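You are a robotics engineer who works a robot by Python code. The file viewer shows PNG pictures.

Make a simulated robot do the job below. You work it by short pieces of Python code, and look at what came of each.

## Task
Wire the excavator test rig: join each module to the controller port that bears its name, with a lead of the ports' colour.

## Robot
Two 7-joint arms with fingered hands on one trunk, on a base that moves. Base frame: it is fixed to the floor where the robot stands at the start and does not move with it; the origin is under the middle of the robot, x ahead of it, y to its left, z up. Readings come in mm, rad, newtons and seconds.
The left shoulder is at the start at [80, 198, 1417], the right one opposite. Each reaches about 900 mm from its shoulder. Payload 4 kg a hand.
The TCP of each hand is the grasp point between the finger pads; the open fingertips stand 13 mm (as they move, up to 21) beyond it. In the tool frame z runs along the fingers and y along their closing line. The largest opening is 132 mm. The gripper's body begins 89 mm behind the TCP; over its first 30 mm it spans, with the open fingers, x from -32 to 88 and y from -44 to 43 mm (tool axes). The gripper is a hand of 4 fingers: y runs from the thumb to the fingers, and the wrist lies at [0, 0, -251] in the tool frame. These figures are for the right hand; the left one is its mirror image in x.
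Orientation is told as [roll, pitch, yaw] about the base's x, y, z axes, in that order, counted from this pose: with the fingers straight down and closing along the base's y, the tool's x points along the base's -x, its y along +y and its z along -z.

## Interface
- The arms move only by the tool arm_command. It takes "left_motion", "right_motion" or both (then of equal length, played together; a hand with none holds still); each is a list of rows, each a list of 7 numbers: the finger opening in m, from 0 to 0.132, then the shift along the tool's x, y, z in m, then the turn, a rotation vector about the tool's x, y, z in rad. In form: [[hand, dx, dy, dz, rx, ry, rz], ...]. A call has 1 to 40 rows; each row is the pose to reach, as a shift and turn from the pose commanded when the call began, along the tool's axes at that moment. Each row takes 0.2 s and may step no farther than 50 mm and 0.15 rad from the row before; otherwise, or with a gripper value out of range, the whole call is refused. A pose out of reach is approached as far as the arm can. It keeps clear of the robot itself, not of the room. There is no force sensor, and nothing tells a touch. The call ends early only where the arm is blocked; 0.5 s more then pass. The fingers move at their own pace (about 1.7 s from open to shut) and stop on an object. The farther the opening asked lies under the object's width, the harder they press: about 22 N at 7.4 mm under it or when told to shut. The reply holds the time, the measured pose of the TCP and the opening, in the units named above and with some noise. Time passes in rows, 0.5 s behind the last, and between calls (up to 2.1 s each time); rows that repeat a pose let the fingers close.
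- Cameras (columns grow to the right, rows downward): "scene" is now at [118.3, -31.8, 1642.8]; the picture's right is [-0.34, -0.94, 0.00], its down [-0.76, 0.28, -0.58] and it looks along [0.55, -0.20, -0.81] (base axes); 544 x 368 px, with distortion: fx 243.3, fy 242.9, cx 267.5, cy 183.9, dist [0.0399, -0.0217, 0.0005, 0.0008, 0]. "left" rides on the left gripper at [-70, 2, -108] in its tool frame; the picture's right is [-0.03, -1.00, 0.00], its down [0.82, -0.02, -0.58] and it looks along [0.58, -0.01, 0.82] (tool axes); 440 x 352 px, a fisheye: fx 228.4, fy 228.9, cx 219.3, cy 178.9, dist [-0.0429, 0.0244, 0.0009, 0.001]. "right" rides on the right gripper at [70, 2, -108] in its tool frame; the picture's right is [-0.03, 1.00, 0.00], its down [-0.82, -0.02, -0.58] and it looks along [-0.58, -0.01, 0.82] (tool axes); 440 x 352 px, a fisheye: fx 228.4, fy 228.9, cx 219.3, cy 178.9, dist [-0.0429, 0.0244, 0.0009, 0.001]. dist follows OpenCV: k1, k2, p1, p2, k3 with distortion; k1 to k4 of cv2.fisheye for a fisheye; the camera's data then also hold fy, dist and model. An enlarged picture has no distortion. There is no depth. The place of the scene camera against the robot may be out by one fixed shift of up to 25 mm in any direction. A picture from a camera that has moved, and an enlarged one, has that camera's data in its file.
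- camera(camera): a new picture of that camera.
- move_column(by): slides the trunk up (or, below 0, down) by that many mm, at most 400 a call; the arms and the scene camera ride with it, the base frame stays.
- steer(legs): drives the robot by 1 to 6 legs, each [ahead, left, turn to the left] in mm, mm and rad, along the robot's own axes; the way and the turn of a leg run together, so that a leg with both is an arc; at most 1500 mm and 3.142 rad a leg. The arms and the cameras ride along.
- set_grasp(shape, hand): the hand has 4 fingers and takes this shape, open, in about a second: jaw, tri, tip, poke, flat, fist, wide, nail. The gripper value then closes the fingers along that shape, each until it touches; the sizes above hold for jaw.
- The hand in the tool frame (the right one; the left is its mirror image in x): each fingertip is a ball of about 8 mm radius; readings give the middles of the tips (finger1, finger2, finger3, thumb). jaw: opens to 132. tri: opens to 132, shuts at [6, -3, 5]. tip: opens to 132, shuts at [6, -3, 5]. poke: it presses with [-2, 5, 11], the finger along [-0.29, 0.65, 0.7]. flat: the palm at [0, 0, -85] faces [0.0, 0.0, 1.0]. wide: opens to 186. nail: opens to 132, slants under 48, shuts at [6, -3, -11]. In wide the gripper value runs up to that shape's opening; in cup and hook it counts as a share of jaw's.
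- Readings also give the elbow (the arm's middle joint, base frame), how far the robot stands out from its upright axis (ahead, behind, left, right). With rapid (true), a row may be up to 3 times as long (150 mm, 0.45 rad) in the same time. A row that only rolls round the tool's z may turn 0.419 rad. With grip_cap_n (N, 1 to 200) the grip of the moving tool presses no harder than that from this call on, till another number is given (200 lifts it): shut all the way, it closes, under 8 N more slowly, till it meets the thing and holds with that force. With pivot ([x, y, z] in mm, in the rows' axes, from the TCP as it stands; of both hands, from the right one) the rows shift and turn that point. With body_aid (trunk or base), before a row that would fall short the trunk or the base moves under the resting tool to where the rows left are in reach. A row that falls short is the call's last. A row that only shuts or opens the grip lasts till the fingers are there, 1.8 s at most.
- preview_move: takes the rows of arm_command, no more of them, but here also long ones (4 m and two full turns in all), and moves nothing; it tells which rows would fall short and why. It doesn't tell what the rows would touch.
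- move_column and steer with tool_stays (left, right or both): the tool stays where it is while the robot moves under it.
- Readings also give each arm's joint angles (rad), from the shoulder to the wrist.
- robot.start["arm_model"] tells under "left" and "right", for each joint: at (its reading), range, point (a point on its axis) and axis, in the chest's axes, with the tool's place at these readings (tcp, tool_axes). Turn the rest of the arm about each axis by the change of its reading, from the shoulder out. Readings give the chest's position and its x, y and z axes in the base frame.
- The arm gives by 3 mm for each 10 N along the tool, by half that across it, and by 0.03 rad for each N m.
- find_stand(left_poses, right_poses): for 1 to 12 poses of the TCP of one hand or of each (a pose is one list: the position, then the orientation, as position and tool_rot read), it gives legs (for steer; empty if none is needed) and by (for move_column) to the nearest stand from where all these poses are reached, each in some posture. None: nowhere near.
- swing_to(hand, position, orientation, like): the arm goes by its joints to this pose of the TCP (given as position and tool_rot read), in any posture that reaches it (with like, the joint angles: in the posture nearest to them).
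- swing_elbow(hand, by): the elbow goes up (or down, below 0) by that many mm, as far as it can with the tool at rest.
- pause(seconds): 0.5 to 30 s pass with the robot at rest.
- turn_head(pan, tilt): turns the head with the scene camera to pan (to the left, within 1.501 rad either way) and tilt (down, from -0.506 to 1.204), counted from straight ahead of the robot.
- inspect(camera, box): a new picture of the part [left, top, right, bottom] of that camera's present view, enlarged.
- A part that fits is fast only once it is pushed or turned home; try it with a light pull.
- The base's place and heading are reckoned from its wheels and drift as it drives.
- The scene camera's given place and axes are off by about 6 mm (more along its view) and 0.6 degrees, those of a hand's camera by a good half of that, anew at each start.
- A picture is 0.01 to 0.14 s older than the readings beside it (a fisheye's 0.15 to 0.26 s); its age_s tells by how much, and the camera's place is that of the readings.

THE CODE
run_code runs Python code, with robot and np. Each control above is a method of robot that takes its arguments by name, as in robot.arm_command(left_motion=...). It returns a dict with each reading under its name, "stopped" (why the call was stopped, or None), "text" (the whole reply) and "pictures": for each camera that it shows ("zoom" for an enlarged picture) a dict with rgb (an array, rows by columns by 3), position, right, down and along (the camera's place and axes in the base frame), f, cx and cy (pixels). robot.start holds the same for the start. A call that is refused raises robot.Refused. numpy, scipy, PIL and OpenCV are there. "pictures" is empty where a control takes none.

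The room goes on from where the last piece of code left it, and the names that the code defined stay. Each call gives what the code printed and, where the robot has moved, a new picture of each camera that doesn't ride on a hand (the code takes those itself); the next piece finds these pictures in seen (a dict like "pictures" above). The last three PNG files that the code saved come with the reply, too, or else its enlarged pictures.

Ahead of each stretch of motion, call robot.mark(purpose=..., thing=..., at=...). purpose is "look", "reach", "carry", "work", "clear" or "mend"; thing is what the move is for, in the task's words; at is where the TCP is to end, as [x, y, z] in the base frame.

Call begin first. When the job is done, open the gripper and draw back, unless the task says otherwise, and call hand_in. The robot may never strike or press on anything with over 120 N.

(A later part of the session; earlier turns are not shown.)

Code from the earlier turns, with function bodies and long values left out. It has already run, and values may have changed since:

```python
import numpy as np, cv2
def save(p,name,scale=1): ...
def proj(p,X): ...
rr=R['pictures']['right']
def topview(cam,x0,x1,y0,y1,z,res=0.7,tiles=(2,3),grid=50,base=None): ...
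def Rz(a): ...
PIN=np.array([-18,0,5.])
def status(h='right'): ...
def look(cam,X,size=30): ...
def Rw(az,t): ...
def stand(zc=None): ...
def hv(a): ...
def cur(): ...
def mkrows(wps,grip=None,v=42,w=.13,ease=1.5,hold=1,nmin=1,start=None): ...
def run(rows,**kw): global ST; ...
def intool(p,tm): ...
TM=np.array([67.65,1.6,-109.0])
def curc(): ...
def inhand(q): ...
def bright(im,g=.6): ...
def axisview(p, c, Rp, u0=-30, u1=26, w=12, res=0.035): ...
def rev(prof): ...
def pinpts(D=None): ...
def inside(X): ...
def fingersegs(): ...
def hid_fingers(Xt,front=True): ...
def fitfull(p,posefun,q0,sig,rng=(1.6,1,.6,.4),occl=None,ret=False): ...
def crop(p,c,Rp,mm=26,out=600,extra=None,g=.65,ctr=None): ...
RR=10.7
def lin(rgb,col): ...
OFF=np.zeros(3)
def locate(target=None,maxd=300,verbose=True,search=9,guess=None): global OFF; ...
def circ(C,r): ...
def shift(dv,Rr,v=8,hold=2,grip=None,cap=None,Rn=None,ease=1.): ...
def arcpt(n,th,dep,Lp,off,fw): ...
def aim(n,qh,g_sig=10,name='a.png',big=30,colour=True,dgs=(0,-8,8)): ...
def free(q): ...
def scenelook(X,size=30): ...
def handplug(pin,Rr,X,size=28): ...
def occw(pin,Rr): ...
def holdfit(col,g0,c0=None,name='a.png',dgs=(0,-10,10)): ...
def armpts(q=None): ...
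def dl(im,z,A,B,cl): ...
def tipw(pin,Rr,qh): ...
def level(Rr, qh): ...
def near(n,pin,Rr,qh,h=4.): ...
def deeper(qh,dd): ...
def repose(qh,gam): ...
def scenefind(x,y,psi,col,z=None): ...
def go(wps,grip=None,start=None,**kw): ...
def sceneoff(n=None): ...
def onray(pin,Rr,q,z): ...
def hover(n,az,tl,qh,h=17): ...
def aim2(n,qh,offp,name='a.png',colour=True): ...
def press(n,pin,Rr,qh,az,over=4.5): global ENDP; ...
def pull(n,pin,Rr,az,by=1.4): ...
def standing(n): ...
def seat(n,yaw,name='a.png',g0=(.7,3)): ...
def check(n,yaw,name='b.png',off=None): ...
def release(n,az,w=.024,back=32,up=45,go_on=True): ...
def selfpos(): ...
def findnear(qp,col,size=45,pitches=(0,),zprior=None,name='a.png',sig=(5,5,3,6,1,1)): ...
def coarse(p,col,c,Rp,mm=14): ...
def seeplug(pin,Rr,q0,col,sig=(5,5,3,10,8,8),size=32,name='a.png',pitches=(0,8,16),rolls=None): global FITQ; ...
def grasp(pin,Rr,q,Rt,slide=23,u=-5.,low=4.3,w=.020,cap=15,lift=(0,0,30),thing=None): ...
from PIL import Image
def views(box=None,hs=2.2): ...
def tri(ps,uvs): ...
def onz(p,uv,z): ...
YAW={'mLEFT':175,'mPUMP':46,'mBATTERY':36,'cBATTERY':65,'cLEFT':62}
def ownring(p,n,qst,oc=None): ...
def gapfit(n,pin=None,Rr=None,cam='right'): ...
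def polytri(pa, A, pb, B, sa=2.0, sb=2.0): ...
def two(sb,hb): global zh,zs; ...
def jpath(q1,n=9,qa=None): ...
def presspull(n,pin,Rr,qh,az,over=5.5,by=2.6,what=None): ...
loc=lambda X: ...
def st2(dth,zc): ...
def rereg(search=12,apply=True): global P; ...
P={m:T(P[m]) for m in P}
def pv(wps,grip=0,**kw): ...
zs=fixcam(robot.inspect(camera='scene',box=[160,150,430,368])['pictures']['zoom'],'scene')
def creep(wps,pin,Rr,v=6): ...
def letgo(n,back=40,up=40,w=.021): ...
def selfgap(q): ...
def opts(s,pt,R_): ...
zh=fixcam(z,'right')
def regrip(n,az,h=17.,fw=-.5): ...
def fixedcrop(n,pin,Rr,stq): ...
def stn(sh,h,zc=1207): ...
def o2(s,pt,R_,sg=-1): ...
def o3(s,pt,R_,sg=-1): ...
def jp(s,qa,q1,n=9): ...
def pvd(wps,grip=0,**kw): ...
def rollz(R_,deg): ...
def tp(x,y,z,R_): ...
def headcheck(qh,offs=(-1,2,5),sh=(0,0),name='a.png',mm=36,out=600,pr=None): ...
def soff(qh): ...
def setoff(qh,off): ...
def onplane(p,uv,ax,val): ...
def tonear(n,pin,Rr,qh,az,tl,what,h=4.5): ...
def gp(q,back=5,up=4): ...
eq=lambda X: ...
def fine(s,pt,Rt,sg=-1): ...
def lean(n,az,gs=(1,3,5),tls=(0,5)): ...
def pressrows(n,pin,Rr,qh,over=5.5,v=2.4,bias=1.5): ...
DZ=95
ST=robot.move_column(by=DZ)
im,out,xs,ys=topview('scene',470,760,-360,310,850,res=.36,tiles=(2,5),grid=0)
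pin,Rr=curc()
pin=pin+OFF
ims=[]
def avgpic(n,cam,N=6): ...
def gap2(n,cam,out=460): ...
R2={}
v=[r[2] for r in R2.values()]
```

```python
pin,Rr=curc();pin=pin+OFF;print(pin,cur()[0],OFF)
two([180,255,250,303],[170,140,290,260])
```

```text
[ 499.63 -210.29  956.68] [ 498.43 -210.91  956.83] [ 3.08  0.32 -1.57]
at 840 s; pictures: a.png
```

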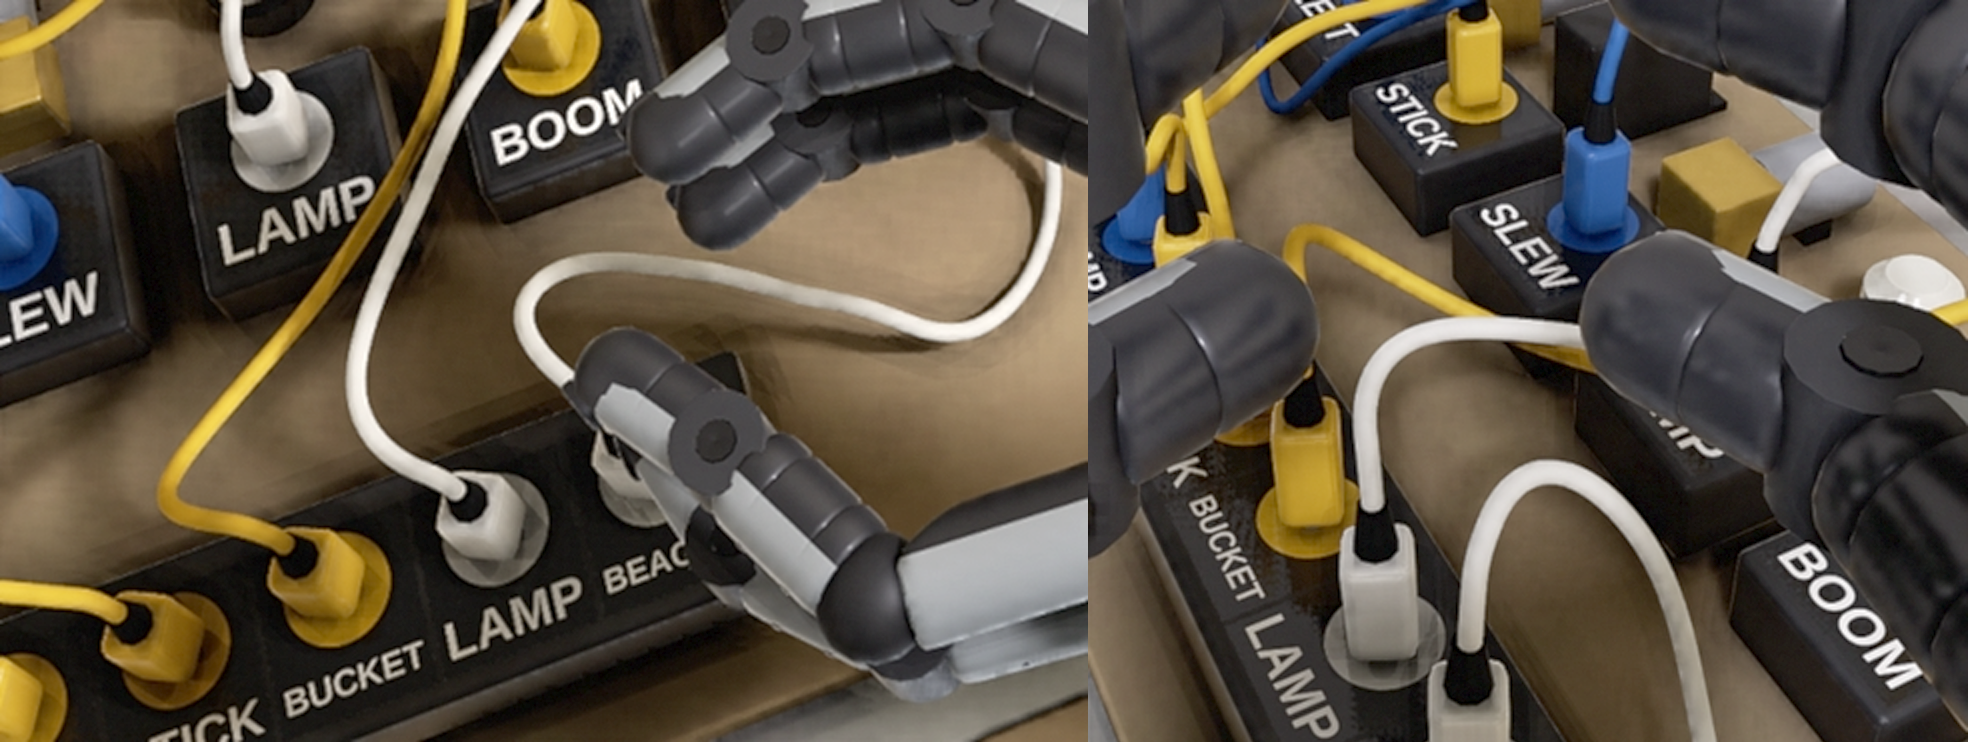

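```python
sh_=lambda L:[(x-1088,y) for x,y in L]
print(np.asarray(zs['rgb']).shape,np.asarray(zh['rgb']).shape)
print('check boots',tri([zs,zh],[np.array([462,492])/2,np.array([1372-1088,508])/2]),P['cLAMP'])
print('LAMP');CL=polytri(zs,[(462,492),(415,468),(370,435),(353,385),(365,320),(392,255)],zh,sh_([(1372,508),(1368,450),(1367,400),(1385,355),(1425,332),(1490,327),(1578,333)]))
print('BEACON');CB=polytri(zs,[(565,385),(530,345),(523,305),(550,275),(600,263),(700,272),(800,295),(900,322)],zh,sh_([(1470,648),(1475,570),(1495,505),(1525,478),(1555,470),(1600,492),(1645,545),(1680,620),(1700,720)]))
print('BUCKET');CY=polytri(zs,[(290,545),(240,527),(190,518),(168,495),(190,450),(240,385),(300,315),(350,250)],zh,sh_([(1305,375),(1297,310),(1293,262),(1298,238),(1320,233),(1370,260),(1430,293),(1490,322),(1580,365)]))
```

```text
(371, 544, 3) (440, 440, 3)
check boots (array([ 519.27, -151.31,  862.83]), [array([-0.2, -0.8]), array([-0.8,  0.5])]) [ 520.17 -151.21  829.03]
LAMP
[ 519. -151.  863.] 0.6
[ 523. -146.  878.] 0.1
[ 530. -141.  884.] 0.0
[ 541. -141.  883.] 0.2
[ 552. -146.  882.] 0.2
[ 559. -154.  884.] 3.0
BEACON
[ 525. -177.  878.] 0.1
[ 533. -173.  881.] 0.1
[ 543. -174.  877.] 0.0
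[ 574. -175.  794.] 0.0
[ 556. -189.  839.] 0.0
[ 519. -209.  921.] 0.0
[ 498. -225.  950.] 0.0
[ 484. -239.  958.] 0.0
BUCKET
[ 524. -119.  863.] 0.9
[ 527. -113.  876.] 0.0
[ 532. -105.  880.] 0.0
[ 538. -103.  879.] 0.0
[ 547. -107.  871.] 0.1
[ 557. -118.  864.] 0.0
[ 566. -132.  860.] 0.1
[ 569. -145.  865.] 6.1
at 840 s; pictures: none, as the robot has not moved
```

```python
def dens(L,step=2.):
    L=np.array(L,float);return np.concatenate([np.linspace(L[i],L[i+1],max(2,int(np.linalg.norm(L[i+1]-L[i])/step))) for i in range(len(L)-1)])
def plugpts(n):
    R_=Rz(np.radians(YAW[n]));o=[]
    for z in (2,8,14,20,24):
        for a in np.linspace(-6,6,5):o+=[[a,5.7,z],[a,-5.7,z],[5.7,a,z],[-5.7,a,z]]
    th=np.linspace(0,2*np.pi,8,endpoint=False)
    for z,r in((26,4),(30,3.3),(34,2.6)):o+=[[r*np.cos(t),r*np.sin(t),z] for t in th]
    return np.array(o)@R_.T+P[n]+[0,0,.7]
OB={'pLAMP':(plugpts('cLAMP'),0),'pBEAC':(plugpts('cBEACON'),0),'pSTICK':(plugpts('cSTICK'),0),
 'kLAMP':(dens([(520,-151,863),(523,-146,878),(530,-141,884),(541,-141,883),(552,-146,882),(575,-162,880),(610,-190,880)]),2),
 'kBEAC':(dens([(517,-184,863),(525,-177,878),(533,-173,881),(543,-174,877),(550,-182,865),(552,-195,848),(545,-212,828),(535,-240,810)]),2),
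 'kBUCK':(dens([(523,-119,864),(527,-113,876),(532,-105,880),(538,-103,879),(547,-107,871),(557,-118,864),(566,-132,860),(585,-155,862)]),2),
 'kSTICK':(dens([(526,-87,863),(528,-82,880),(533,-70,897),(540,-45,915)]),2),
 'pBUCK':(plugpts('cBUCKET'),0)}
def handclear(pt,R_,yl,yu,keys=None):
    segs=[]
    for x,y in((-18,yl),(18,yu)):
        for s in(1,-1):
            C=np.array([x,s*y,5.]);K1=C+[0,11*s,-12];K2=np.array([x,s*(y*.8+30),-33]);B=np.array([x,28*s,-82]);segs+=[(C,K1,7.6),(K1,K2,9.5),(K2,B,11)]
    out={}
    for k,(X,r) in OB.items():
        if keys and k not in keys:continue
        Xt=(X-pt)@R_+PIN;dm=1e9
        for A,B,rr_ in segs:
            u=np.clip((Xt-A)@(B-A)/((B-A)@(B-A)),0,1);dm=min(dm,(np.linalg.norm(Xt-A-u[:,None]*(B-A),axis=1)-rr_).min())
        dd=np.linalg.norm(np.maximum(np.maximum(np.array([-33,-44,-140])-Xt,Xt-np.array([40,44,-84])),0),axis=1).min()
        out[k]=min(dm,dd)-r
    return out
n='cBUCKET';ks=[k for k in OB if k!='pBUCK'];print(ks)
for az in (59,66,73,80):
    for t in (52,60,68,76):
        pt=P[n]+[0,0,20]-3*hv(az);a=handclear(pt,Rw(az,t),11,5);b=handclear(pt,Rw(az,t),18,18);c=handclear(pt+[0,0,10],Rw(az,t),11,5)
        print(az,t,'shut',[int(round(a[k])) for k in ks],'open',[int(round(b[k])) for k in ks],'lifted',[int(round(c[k])) for k in ks])
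```

```text
['pLAMP', 'pBEAC', 'pSTICK', 'kLAMP', 'kBEAC', 'kBUCK', 'kSTICK']
59 52 shut [1, 11, 10, 2, -11, -7, 7] open [5, 12, 8, 2, -11, -1, 4] lifted [6, 19, 18, 3, -7, -1, 10]
59 60 shut [-1, 4, 14, -1, -9, -5, 11] open [4, 6, 13, -1, -7, 3, 9] lifted [5, 13, 19, 3, -12, 2, 14]
59 68 shut [-2, -3, 18, -4, -8, -3, 16] open [3, -1, 17, -4, -4, 7, 14] lifted [3, 6, 19, 3, -9, 3, 19]
59 76 shut [-3, -7, 19, -6, -7, 0, 20] open [3, -4, 18, -7, -4, 10, 19] lifted [2, -1, 19, 3, -7, 3, 23]
66 52 shut [4, 15, 9, 4, -11, -8, 7] open [9, 17, 10, 5, -11, -4, 7] lifted [9, 23, 18, 1, -4, -2, 10]
66 60 shut [3, 9, 14, 0, -8, -6, 11] open [8, 11, 15, 1, -11, 0, 12] lifted [8, 17, 21, 4, -10, 1, 14]
66 68 shut [1, 3, 19, -3, -4, -4, 16] open [7, 5, 19, -3, -7, 5, 16] lifted [6, 10, 21, 6, -10, 3, 19]
66 76 shut [1, 0, 20, -6, 0, -1, 21] open [7, 2, 21, -6, -4, 9, 21] lifted [4, 4, 21, 4, -6, 3, 24]
73 52 shut [7, 20, 9, 3, -8, -9, 7] open [12, 22, 12, 2, -6, -5, 10] lifted [12, 28, 18, -2, 0, -2, 10]
73 60 shut [6, 14, 14, 2, -12, -8, 11] open [11, 16, 17, 3, -10, -2, 14] lifted [10, 21, 22, 2, -6, 1, 15]
73 68 shut [5, 9, 19, -2, -8, -5, 16] open [11, 11, 21, -1, -12, 2, 19] lifted [9, 15, 22, 5, -11, 3, 20]
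73 76 shut [5, 6, 21, -5, -4, -1, 21] open [10, 9, 23, -4, -8, 7, 23] lifted [7, 10, 22, 4, -11, 3, 25]
80 52 shut [11, 26, 10, -1, -4, -9, 7] open [16, 28, 15, -3, -1, -6, 13] lifted [14, 33, 18, -5, 4, -1, 10]
80 60 shut [9, 20, 15, 4, -8, -8, 12] open [15, 22, 19, 2, -5, -4, 17] lifted [13, 27, 22, -2, -2, 1, 15]
80 68 shut [9, 16, 19, 0, -12, -5, 17] open [14, 18, 23, 2, -9, 0, 21] lifted [12, 21, 22, 2, -7, 3, 20]
80 76 shut [8, 12, 22, -4, -10, -2, 22] open [14, 15, 25, -2, -13, 5, 26] lifted [10, 17, 22, 5, -10, 3, 25]
at 840 s; pictures: none, as the robot has not moved
```

```python
az,t=73,56;Rt=Rw(az,t);G=P[n]+[0,0,20]-3*hv(az);zt=Rt[:,2];yt=Rt[:,1];ks2=list(OB);print(ks2)
for y in (22,):
  for back,up,lat in ((52,60,0),(52,40,0),(52,20,0),(52,10,0),(52,0,0),(46,-3,0),(40,-3,0),(32,-3,0),(24,-2,0),(16,0,0),(8,0,0),(0,0,0)):
    pt=G-zt*back+[0,0,up]+yt*lat;a=handclear(pt,Rt,y,y);print(back,up,pt.round(),[int(round(a[k])) for k in ks2])
for zc in (1421,1340):
    print(zc,o3(stand(zc),G,Rt),o3(stand(zc),G-zt*52+[0,0,40],Rt))
print(stand(),selfgap(ST['right_joint angles']))
```

```text
['pLAMP', 'pBEAC', 'pSTICK', 'kLAMP', 'kBEAC', 'kBUCK', 'kSTICK', 'pBUCK']
52 60 [ 510. -163.  938.] [69, 69, 99, 52, 48, 75, 93, 81]
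52 40 [ 510. -163.  918.] [50, 49, 86, 35, 28, 61, 83, 65]
52 20 [ 510. -163.  898.] [32, 31, 76, 22, 8, 51, 71, 52]
52 10 [ 510. -163.  888.] [23, 22, 71, 17, -1, 47, 65, 47]
52 0 [ 510. -163.  878.] [16, 15, 65, 15, -9, 41, 61, 42]
46 -3 [ 511. -158.  872.] [10, 15, 57, 9, -8, 33, 54, 35]
40 -3 [ 513. -154.  868.] [7, 17, 51, 5, -10, 28, 49, 29]
32 -3 [ 515. -147.  864.] [6, 19, 43, 3, -10, 22, 41, 23]
24 -2 [ 517. -141.  860.] [4, 22, 37, 4, -6, 17, 34, 17]
16 0 [ 519. -135.  858.] [7, 25, 30, 5, -2, 12, 28, 12]
8 0 [ 520. -128.  853.] [11, 22, 23, 5, -4, 5, 21, 8]
0 0 [ 522. -122.  849.] [15, 20, 16, 3, -7, -2, 15, 7]
1421 0.73 [-0.5,-0.4,0.3,1.5,1.2,-1.1,0.6] [24,-226,-156] [43,-216,-327]            0.64 [-0.3,-0.5,0.3,1.8,1.3,-1.4,0.7] [1,-225,-146] [6,-223,-318]             
1340 0.70 [-0.5,-0.5,0.4,1.7,1.2,-1.3,0.8] [13,-231,-151] [32,-222,-321]            0.59 [-0.3,-0.6,0.4,2.0,1.3,-1.6,1.0] [-6,-227,-142] [9,-222,-313]            
(169.7, -208.2, np.float64(-0.10177818605990029), 1417.4) (array([ -48., -197., -112.]), array([ -62., -197., -283.]))
at 840 s; pictures: none, as the robot has not moved
```

```python
E0=G-zt*52+[0,0,32]
robot.mark(purpose='mend',thing='yellow plug in the controller port BUCKET',at=(G-Rt@PIN).tolist())
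assert pvd([(E0+[0,-8,14],Rw(70,62)),(E0,Rt),(G-zt*48,Rt),(G,Rt)],.030,v=20,w=.1)
go([(E0+[0,-8,14],Rw(70,62)),(E0,Rt)],.030,v=20,w=.1,hold=2)
pin,Rr=curc();pin=pin+OFF
views([150,235,270,320],2)
ims=[]
for m in ('cBUCKET','cSTICK','cBOOM','cPUMP','cSLEW','cRIGHT'):ims.append(gap2(m,'right',out=400)[2])
save(np.vstack([np.hstack(ims[:3]),np.hstack(ims[3:])]),'a.png')
```

```text
13 ok
t 841.9 n 10 stop None pinch [ 509.6 -164.   910.3] w 29.9 q [-0.35, -0.76, 0.79, 1.46, 1.29, -1.26, 0.6]
cBUCKET right gap 1.32 [60.6 -2.   2.1] (121, 133) 59 [np.float64(1.32), np.float64(1.31), np.float64(1.35), np.float64(1.32)]
cSTICK right gap 0.81 [59.7 -2.3  1.2] (119, 136) 61 [np.float64(0.82), np.float64(0.81), np.float64(0.82), np.float64(0.82)]
cBOOM right gap 0.20 [60.5 -0.7  0.6] (98, 140) 67 [np.float64(0.2), np.float64(0.2), np.float64(0.2), np.float64(0.21)]
cPUMP right gap 0.96 [63.9 -2.7  2.4] (95, 145) 56 [np.float64(0.99), np.float64(0.97), np.float64(0.96), np.float64(0.95)]
cSLEW right gap 0.81 [64.1 -0.9  0.9] (104, 149) 45 [np.float64(0.81), np.float64(0.81), np.float64(0.82), np.float64(0.84)]
cRIGHT right gap 0.82 [65.3  0.   0.8] (57, 152) 15 [np.float64(-2.05), np.float64(-1.9), np.float64(0.82), np.float64(0.71)]
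at 842 s; pictures: scene, z.png, h.png, a.png
```

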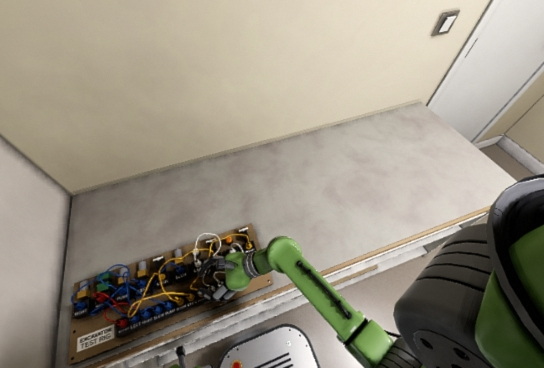

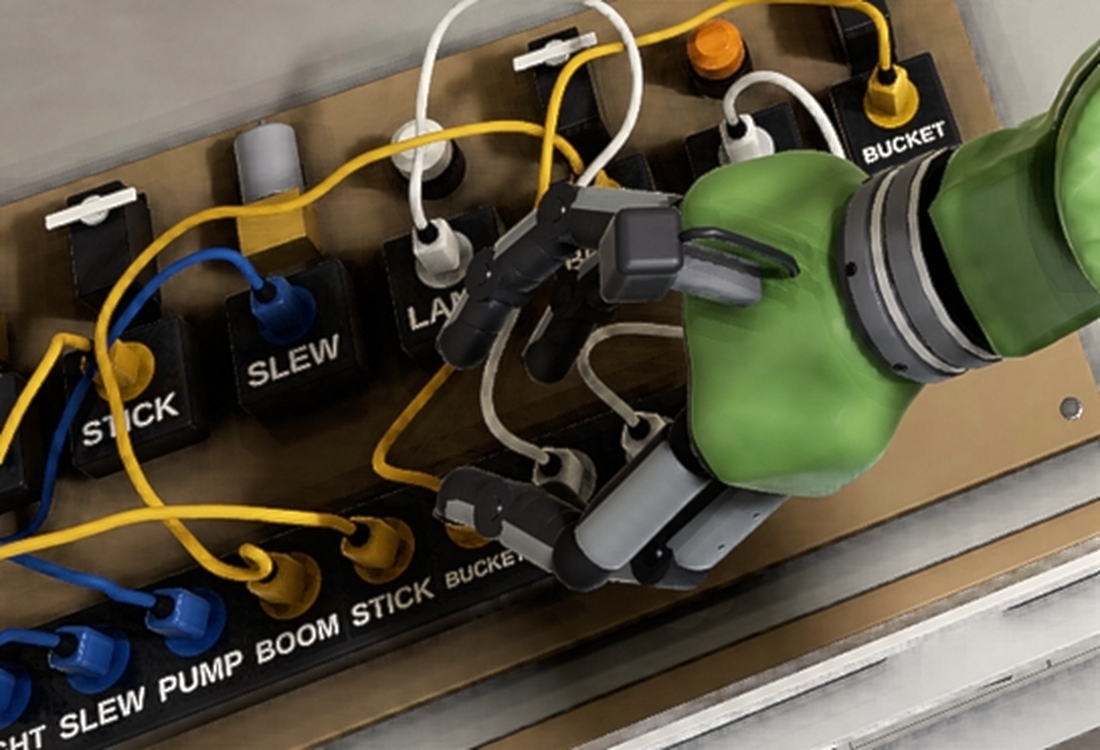

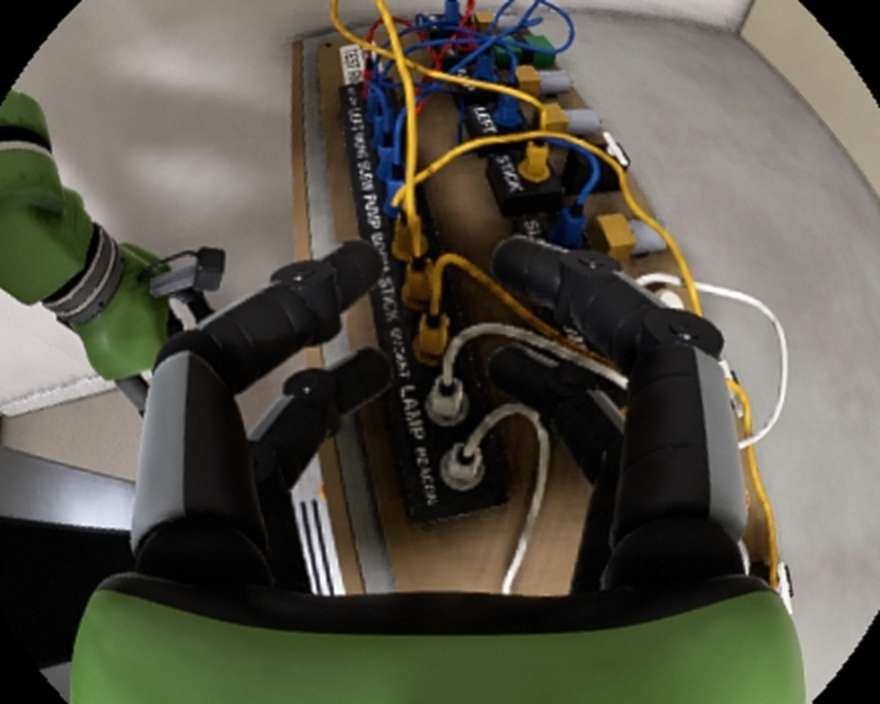

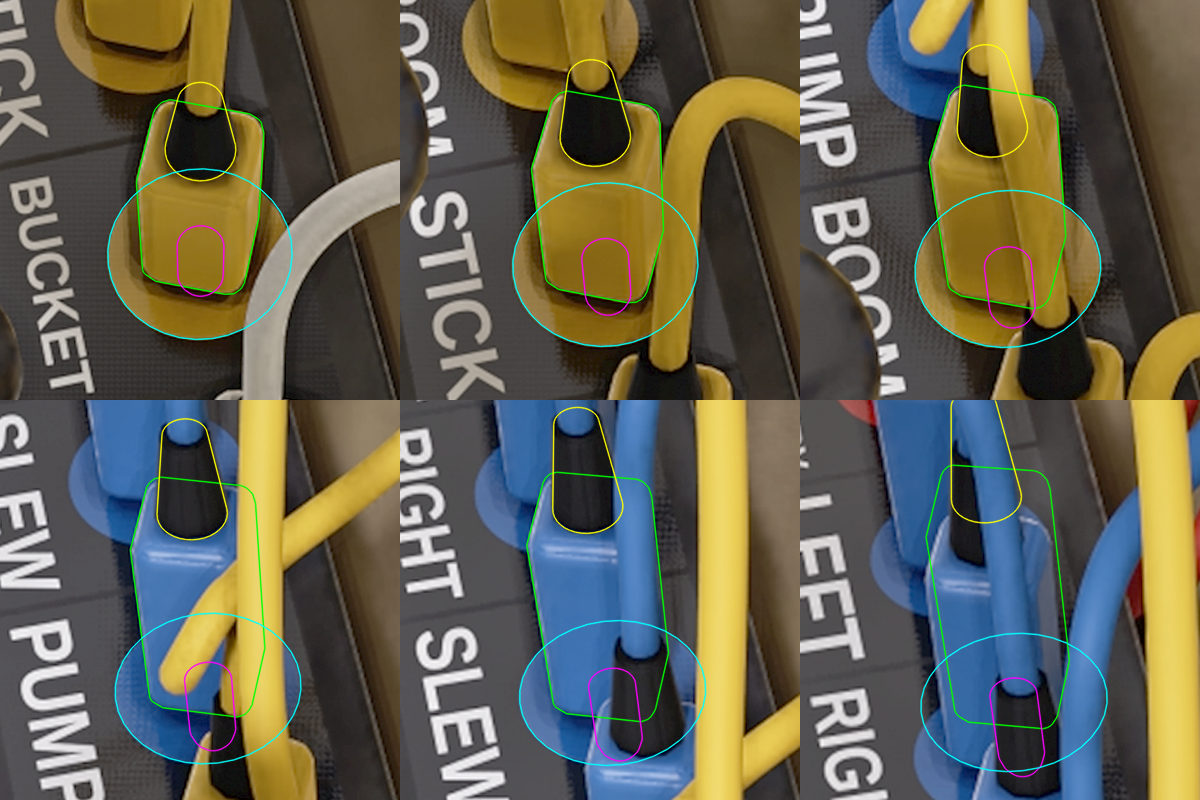

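```python
def loc2(names=('cBUCKET','cLAMP','cBEACON','cSTICK','cBOOM'),guess=None,verbose=True):
    global OFF
    pin0,Rr=curc();pin=pin0+OFF
    for it in range(2):
        A=np.eye(3)*1e-3;b=A@(pin+Rr@(TM-PIN));used=[]
        for m in names:
            Xt=Rr.T@(P[m]-pin)+PIN;uv=proj(intool(dict(rr),TM),Xt)[0]
            if not(10<uv[0]<430 and 10<uv[1]<288):continue
            p=handplug(pin,Rr,P[m]+[0,0,5],26);off,k=ownring(p,m,np.array([.8,YAW[m],0,0.]),occw(pin,Rr))
            if off is None or k<25:continue
            d=P[m]+off-p['position'];d/=np.linalg.norm(d);M=(np.eye(3)-np.outer(d,d))*k/80;A+=M;b+=M@P[m];used.append((m,k))
        pin=np.linalg.solve(A,b)-Rr@(TM-PIN)
    OFF=pin-pin0
    if verbose:print('loc2',pin.round(1),'OFF',OFF.round(1),used)
    return pin,Rr
pin,Rr=loc2();print(cur()[0])
for back,up in ((52,12),(48,0),(36,-1),(24,-1)):
    pt=G-zt*back+[0,0,up];a=handclear(pt,Rt,23,23);print(back,up,pt.round(),[int(round(a[k])) for k in ks2])
```

```text
loc2 [ 514.2 -161.5  912.6] OFF [ 5.3  0.8 -1. ] [('cBUCKET', 60), ('cLAMP', 89), ('cBEACON', 90), ('cSTICK', 61), ('cBOOM', 69)]
[ 509.56 -163.96  910.27]
52 12 [ 510. -163.  890.] [25, 24, 73, 19, 0, 48, 67, 48]
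48 0 [ 511. -160.  876.] [14, 16, 61, 12, -8, 37, 57, 38]
36 -1 [ 514. -151.  868.] [7, 20, 49, 6, -10, 27, 46, 27]
24 -1 [ 517. -141.  861.] [5, 23, 37, 5, -5, 18, 35, 18]
at 842 s; pictures: 3120_zoom.png, 3121_zoom.png, 3122_zoom.png
```

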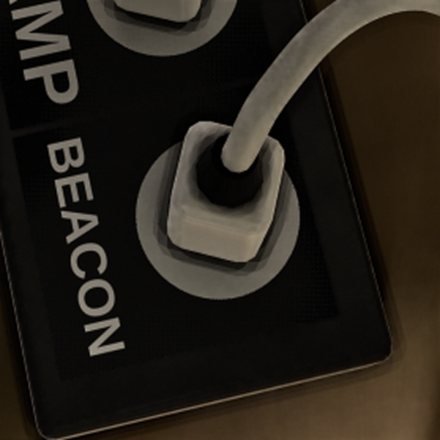

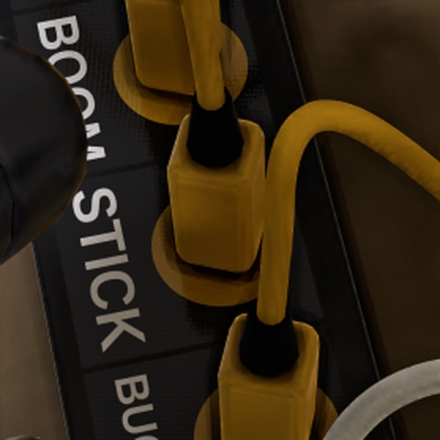

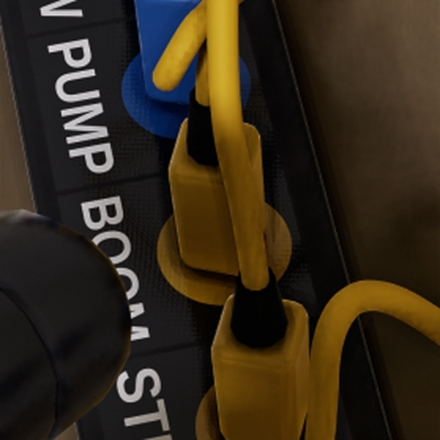

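```python
W=[(G-zt*52+[0,0,12],Rt),(G-zt*48,Rt),(G-zt*34+[0,0,-1],Rt)]
go(W,.030,start=(pin,Rr),v=9,w=.05,hold=2)
pin,Rr=loc2();a=handclear(pin,Rr,23,23);print([int(round(a[k])) for k in ks2],(pin-W[-1][0]).round(1))
views([170,250,260,315],2)
```

```text
t 844.0 n 10 stop None pinch [ 511.7 -150.2  864.4] w 30.6 q [-0.4, -0.66, 0.7, 1.34, 1.29, -1.14, 0.5]
loc2 [ 513.3 -148.5  865.3] OFF [ 2.9  1.3 -0.9] [('cBUCKET', 63), ('cLAMP', 88), ('cBEACON', 86), ('cSTICK', 47), ('cBOOM', 65)]
[6, 19, 46, 3, -10, 23, 43, 24] [-0.9  0.5 -1.7]
at 844 s; pictures: scene, z.png, h.png
```

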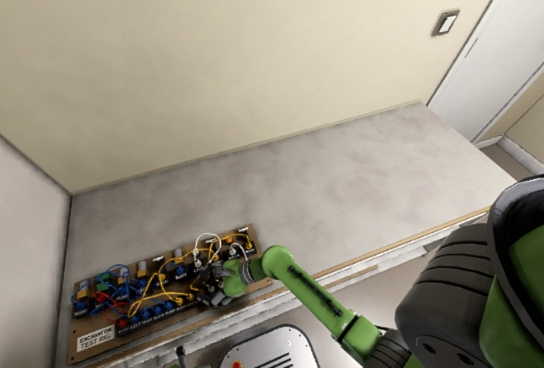

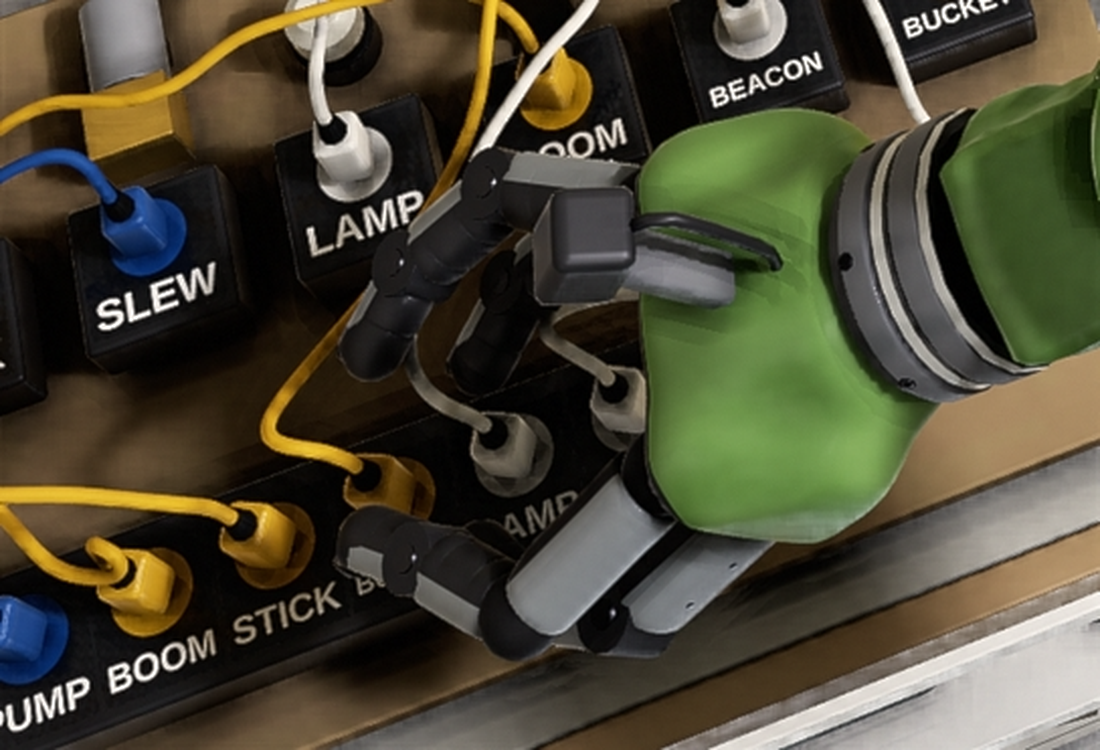

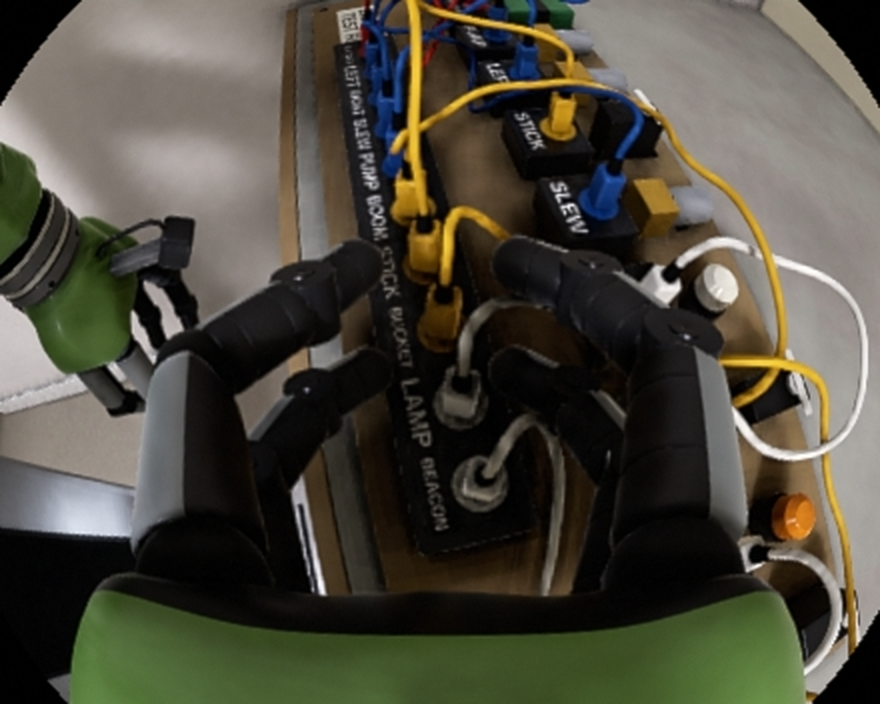

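```python
rows=mkrows([(G-zt*16+[0,0,.5],Rt),(G+[0,0,.5],Rt)],grip=.030,v=8,w=.05,hold=2,start=(pin,Rr),ease=1)
for r in rows[-3:]:r[0]=.022
run(rows)
pin,Rr=loc2(names=('cBUCKET','cLAMP','cSTICK','cBOOM','cBEACON'));print((pin-G).round(1),((pin-G)@Rr).round(1))
p_,q_,im=gap2('cBUCKET','right',out=700);save(im,'a.png')
views(None,2)
```

```text
t 845.8 n 8 stop None pinch [ 519.2 -124.2  850.1] w 22.8 q [-0.49, -0.57, 0.65, 1.26, 1.26, -1.02, 0.48]
loc2 [ 521.9 -121.5  850. ] OFF [ 3.   1.3 -2.9] [('cBUCKET', 71), ('cLAMP', 81), ('cSTICK', 53), ('cBOOM', 39), ('cBEACON', 75)]
[-0.5  0.5  1. ] [ 1.  -0.6 -0.3]
cBUCKET right gap 1.60 [60.4 -1.4  2.1] (113, 131) 70 [np.float64(1.6), np.float64(1.59), np.float64(1.61), np.float64(1.59)]
at 846 s; pictures: scene, a.png, h.png
```

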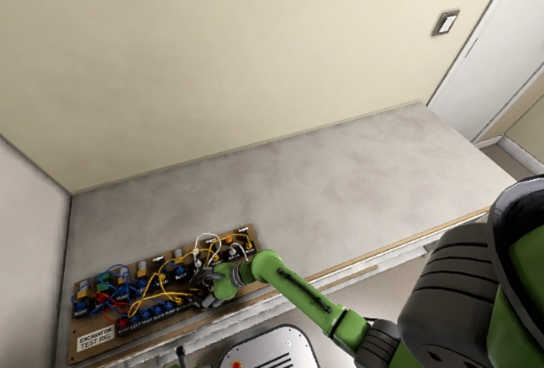

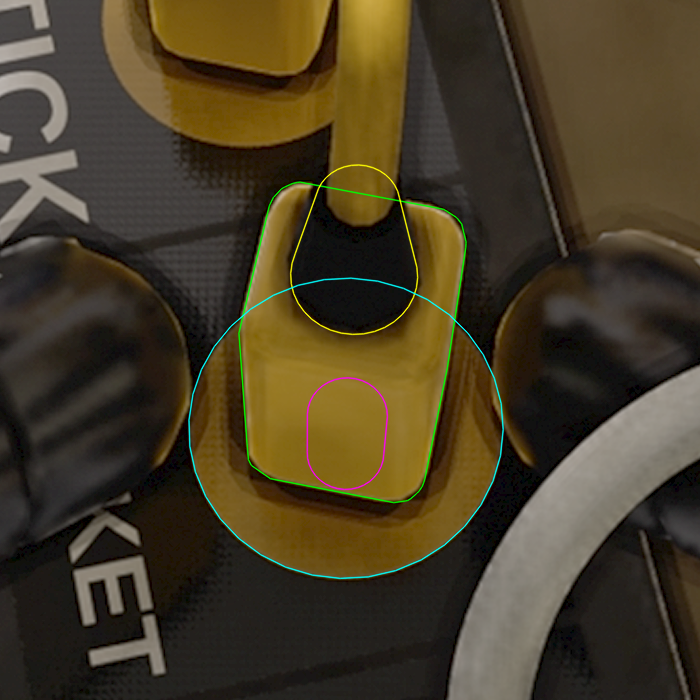

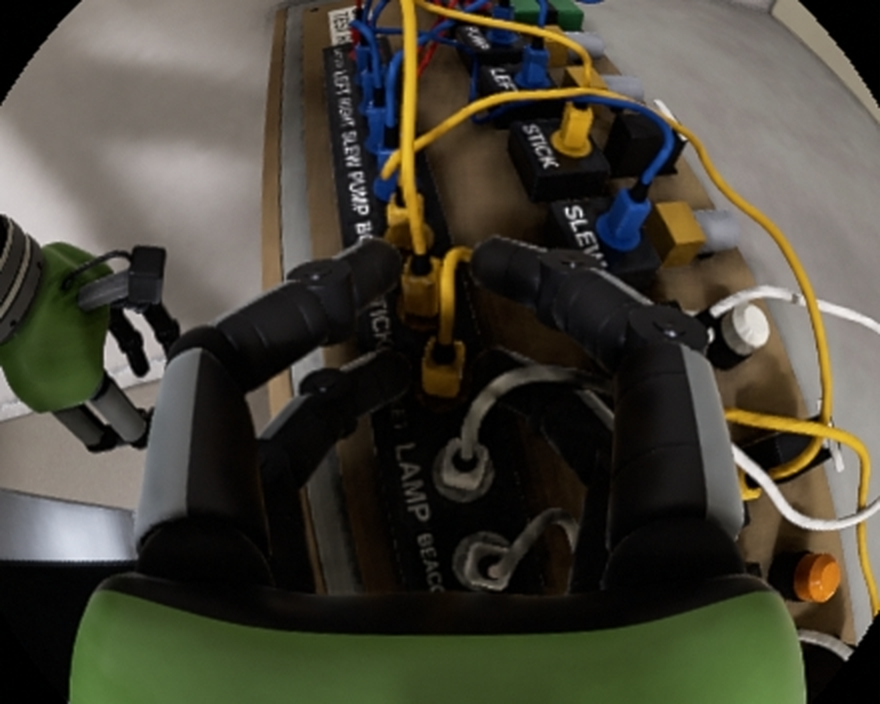

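```python
tg=P[n]+[0,0,19.6]-1.5*hv(az)+[.4,.3,0]
rows=mkrows([(tg,Rr)],grip=.022,v=3,hold=0,start=(pin,Rr),ease=0);rows+=[[0.]+rows[-1][1:]]*3;run(rows,grip_cap_n=12);print(ST['right_fingertips'])
pin,Rr=loc2(names=('cBUCKET','cLAMP','cSTICK','cBOOM','cBEACON'));print((pin-P[n]).round(1))
def st3(yaws=(60,72),gs=(.5,2.2),name='a.png'):
    p=dict(handplug(pin,Rr,P[n]+[0,0,13],26));oc=occw(pin,Rr)
    o=max([fitfull(p,standing(n),[g,y,0,0],[4,8,3,3],rng=(1.6,1.1,.7,.45),occl=oc) for g in gs for y in yaws],key=lambda o:o[1])
    print('gap %.2f'%o[0][0],o[0][1:].round(1),o[1:]);save(crop(p,*standing(n)(o[0]),mm=22,out=700,g=.5,extra=[circ(P[n],RR)]),name);return o[0]
st3();views(None,2)
```

```text
t 847.7 n 4 stop None pinch [ 519.8 -121.8  848. ] w 0.0 q [-0.5, -0.56, 0.65, 1.25, 1.26, -1.01, 0.48]
[[18.1, 6.5, 6.7], [-18.1, 11.2, 5.4], [-18.0, -11.6, 5.1], [18.3, -4.6, 5.4]]
loc2 [ 523.2 -119.4  847.2] OFF [ 2.6  0.8 -3. ] [('cBUCKET', 47), ('cLAMP', 73), ('cSTICK', 34), ('cBEACON', 68)]
[-0.1 -0.3 18.2]
gap 1.46 [59.7 -2.1  0.8] (62, 78)
at 848 s; pictures: scene, a.png, h.png
```

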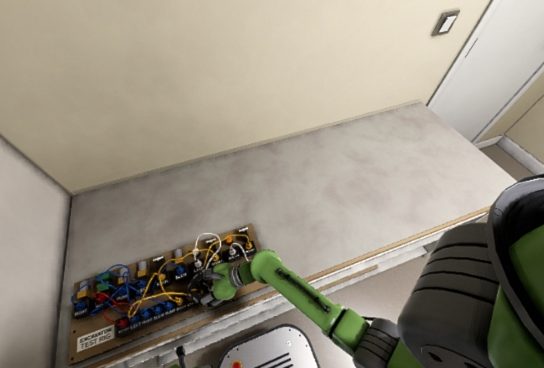

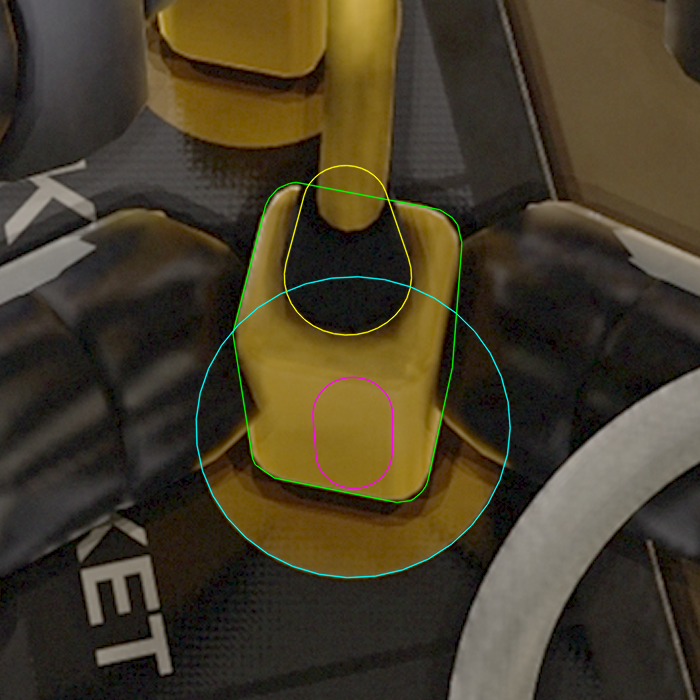

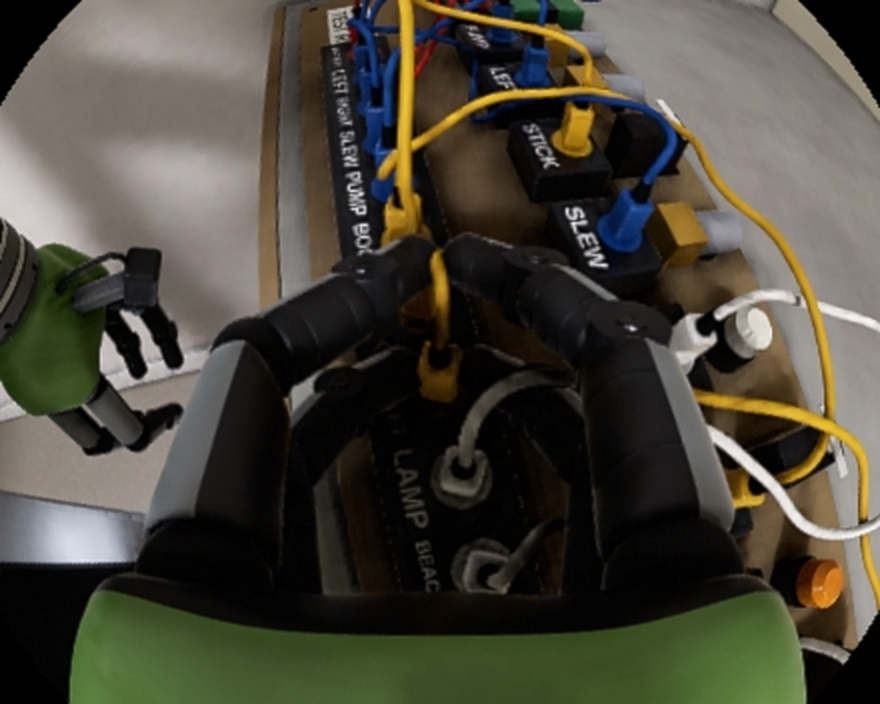

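```python
robot.mark(purpose='work',thing='yellow plug in the controller port BUCKET',at=(P[n]+[0,0,17]-Rr@PIN).tolist())
z0=pin[2];c0=cur()[0]
shift([-.3,-.8,-6.5],Rr,v=1.8,ease=0,cap=22);print(ST['right_fingertips'],(cur()[0]-c0).round(1))
pin,Rr=loc2(names=('cBUCKET','cLAMP','cSTICK','cBOOM','cBEACON'));print((pin-P[n]).round(1))
st3()
```

```text
t 849.0 n 6 stop None pinch [ 519.6 -122.9  847. ] w 0.0 q [-0.49, -0.55, 0.64, 1.24, 1.27, -1.01, 0.46]
[[18.5, 5.1, 5.1], [-17.4, 10.6, 4.5], [-17.7, -10.6, 3.6], [18.0, -3.0, 5.0]] [-0.1 -1.1 -0.9]
loc2 [ 523.5 -119.5  845.6] OFF [ 2.3  1.3 -3. ] [('cBUCKET', 42), ('cLAMP', 78), ('cBOOM', 28), ('cBEACON', 65)]
[ 0.2 -0.4 16.6]
gap 0.56 [65.2 -0.1  1.3] (55, 64)
at 849 s; pictures: scene, a.png
```

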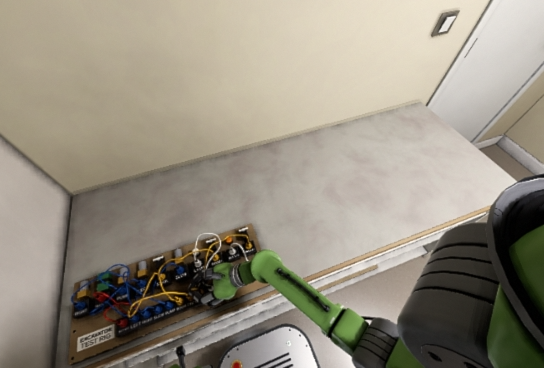

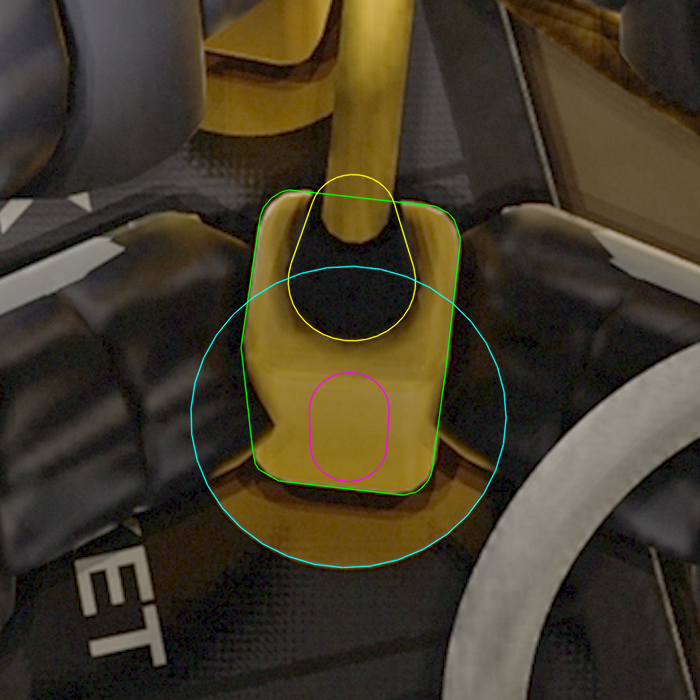

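```python
c1=cur()[0];z1=pin[2]
shift([.3,.8,7.9],Rr,v=2.2,ease=0);print(ST['right_fingertips'],(cur()[0]-c1).round(1),(cur()[0]-c0).round(1))
pin,Rr=loc2(names=('cBUCKET','cLAMP','cSTICK','cBOOM','cBEACON'));print((pin-P[n]).round(1))
st3()
```

```text
t 850.3 n 6 stop None pinch [ 520.7 -122.6  847.5] w 0.0 q [-0.49, -0.56, 0.65, 1.25, 1.26, -1.02, 0.47]
[[18.5, 5.1, 5.1], [-17.9, 10.8, 5.2], [-17.7, -10.6, 3.6], [18.0, -3.0, 5.0]] [1.  0.3 0.4] [ 0.9 -0.8 -0.5]
loc2 [ 523.4 -119.8  846.6] OFF [ 2.4  0.9 -2.7] [('cBUCKET', 43), ('cLAMP', 79), ('cBOOM', 28), ('cBEACON', 68)]
[ 0.1 -0.7 17.6]
gap 0.54 [65.4  0.3  1.2] (55, 63)
at 850 s; pictures: scene, a.png
```

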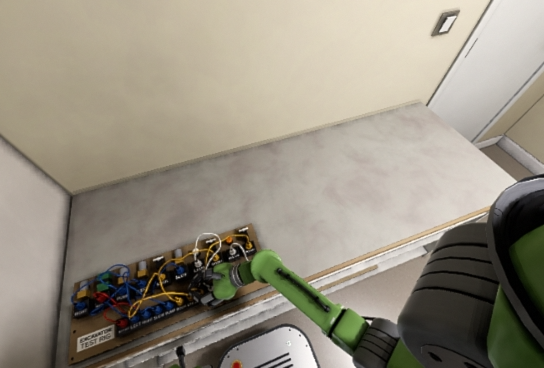

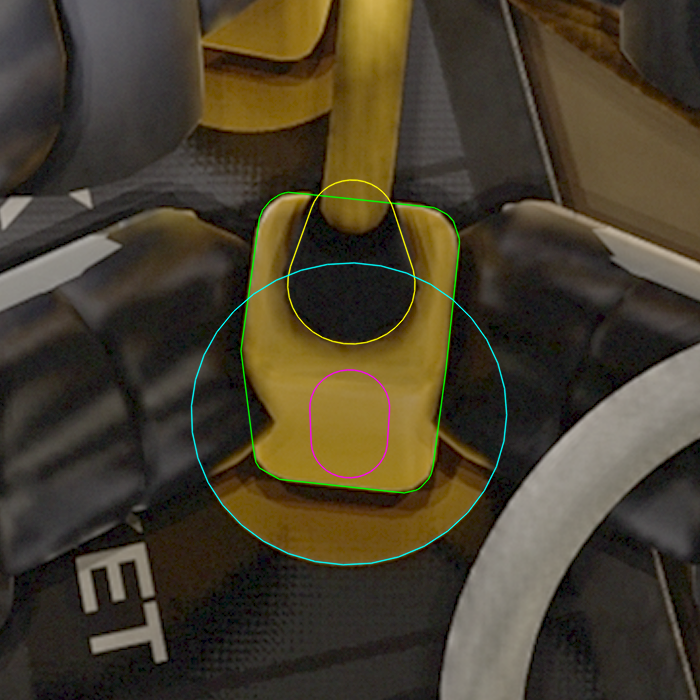

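```python
robot.mark(purpose='clear',thing='yellow plug in the controller port BUCKET',at=(G-zt*48-Rt@PIN).tolist())
rows=mkrows([(np.array([0,0,-2.2]),Rr)],grip=0.,v=3,hold=0,start=(np.zeros(3),Rr),ease=0);rows+=[[.030]+rows[-1][1:]]*2;run(rows);YAW[n]=65
pin,Rr=loc2(names=('cBUCKET','cLAMP','cSTICK','cBOOM','cBEACON'));print((pin-P[n]).round(1))
ims=[gap2(m,'right',out=560)[2] for m in ('cBUCKET','cSTICK','cBOOM')];save(np.hstack(ims),'a.png')
```

```text
t 851.6 n 3 stop None pinch [ 520.1 -122.3  846. ] w 30.0 q [-0.49, -0.56, 0.65, 1.25, 1.26, -1.02, 0.47]
loc2 [ 523.6 -120.4  847. ] OFF [ 2.5  1.6 -3.2] [('cBUCKET', 86), ('cLAMP', 80), ('cSTICK', 56), ('cBOOM', 67), ('cBEACON', 68)]
[ 0.3 -1.2 18. ]
cBUCKET right gap 1.02 [66.3 -0.3  1.4] (118, 131) 87 [np.float64(1.02), np.float64(1.0), np.float64(1.01), np.float64(0.98)]
cSTICK right gap 0.85 [59.6 -2.2  1.1] (102, 135) 56 [np.float64(0.85), np.float64(0.85), np.float64(0.85), np.float64(0.85)]
cBOOM right gap 0.27 [60.6 -0.4  0.5] (95, 139) 69 [np.float64(0.27), np.float64(0.25), np.float64(0.27), np.float64(0.26)]
at 852 s; pictures: scene, a.png
```

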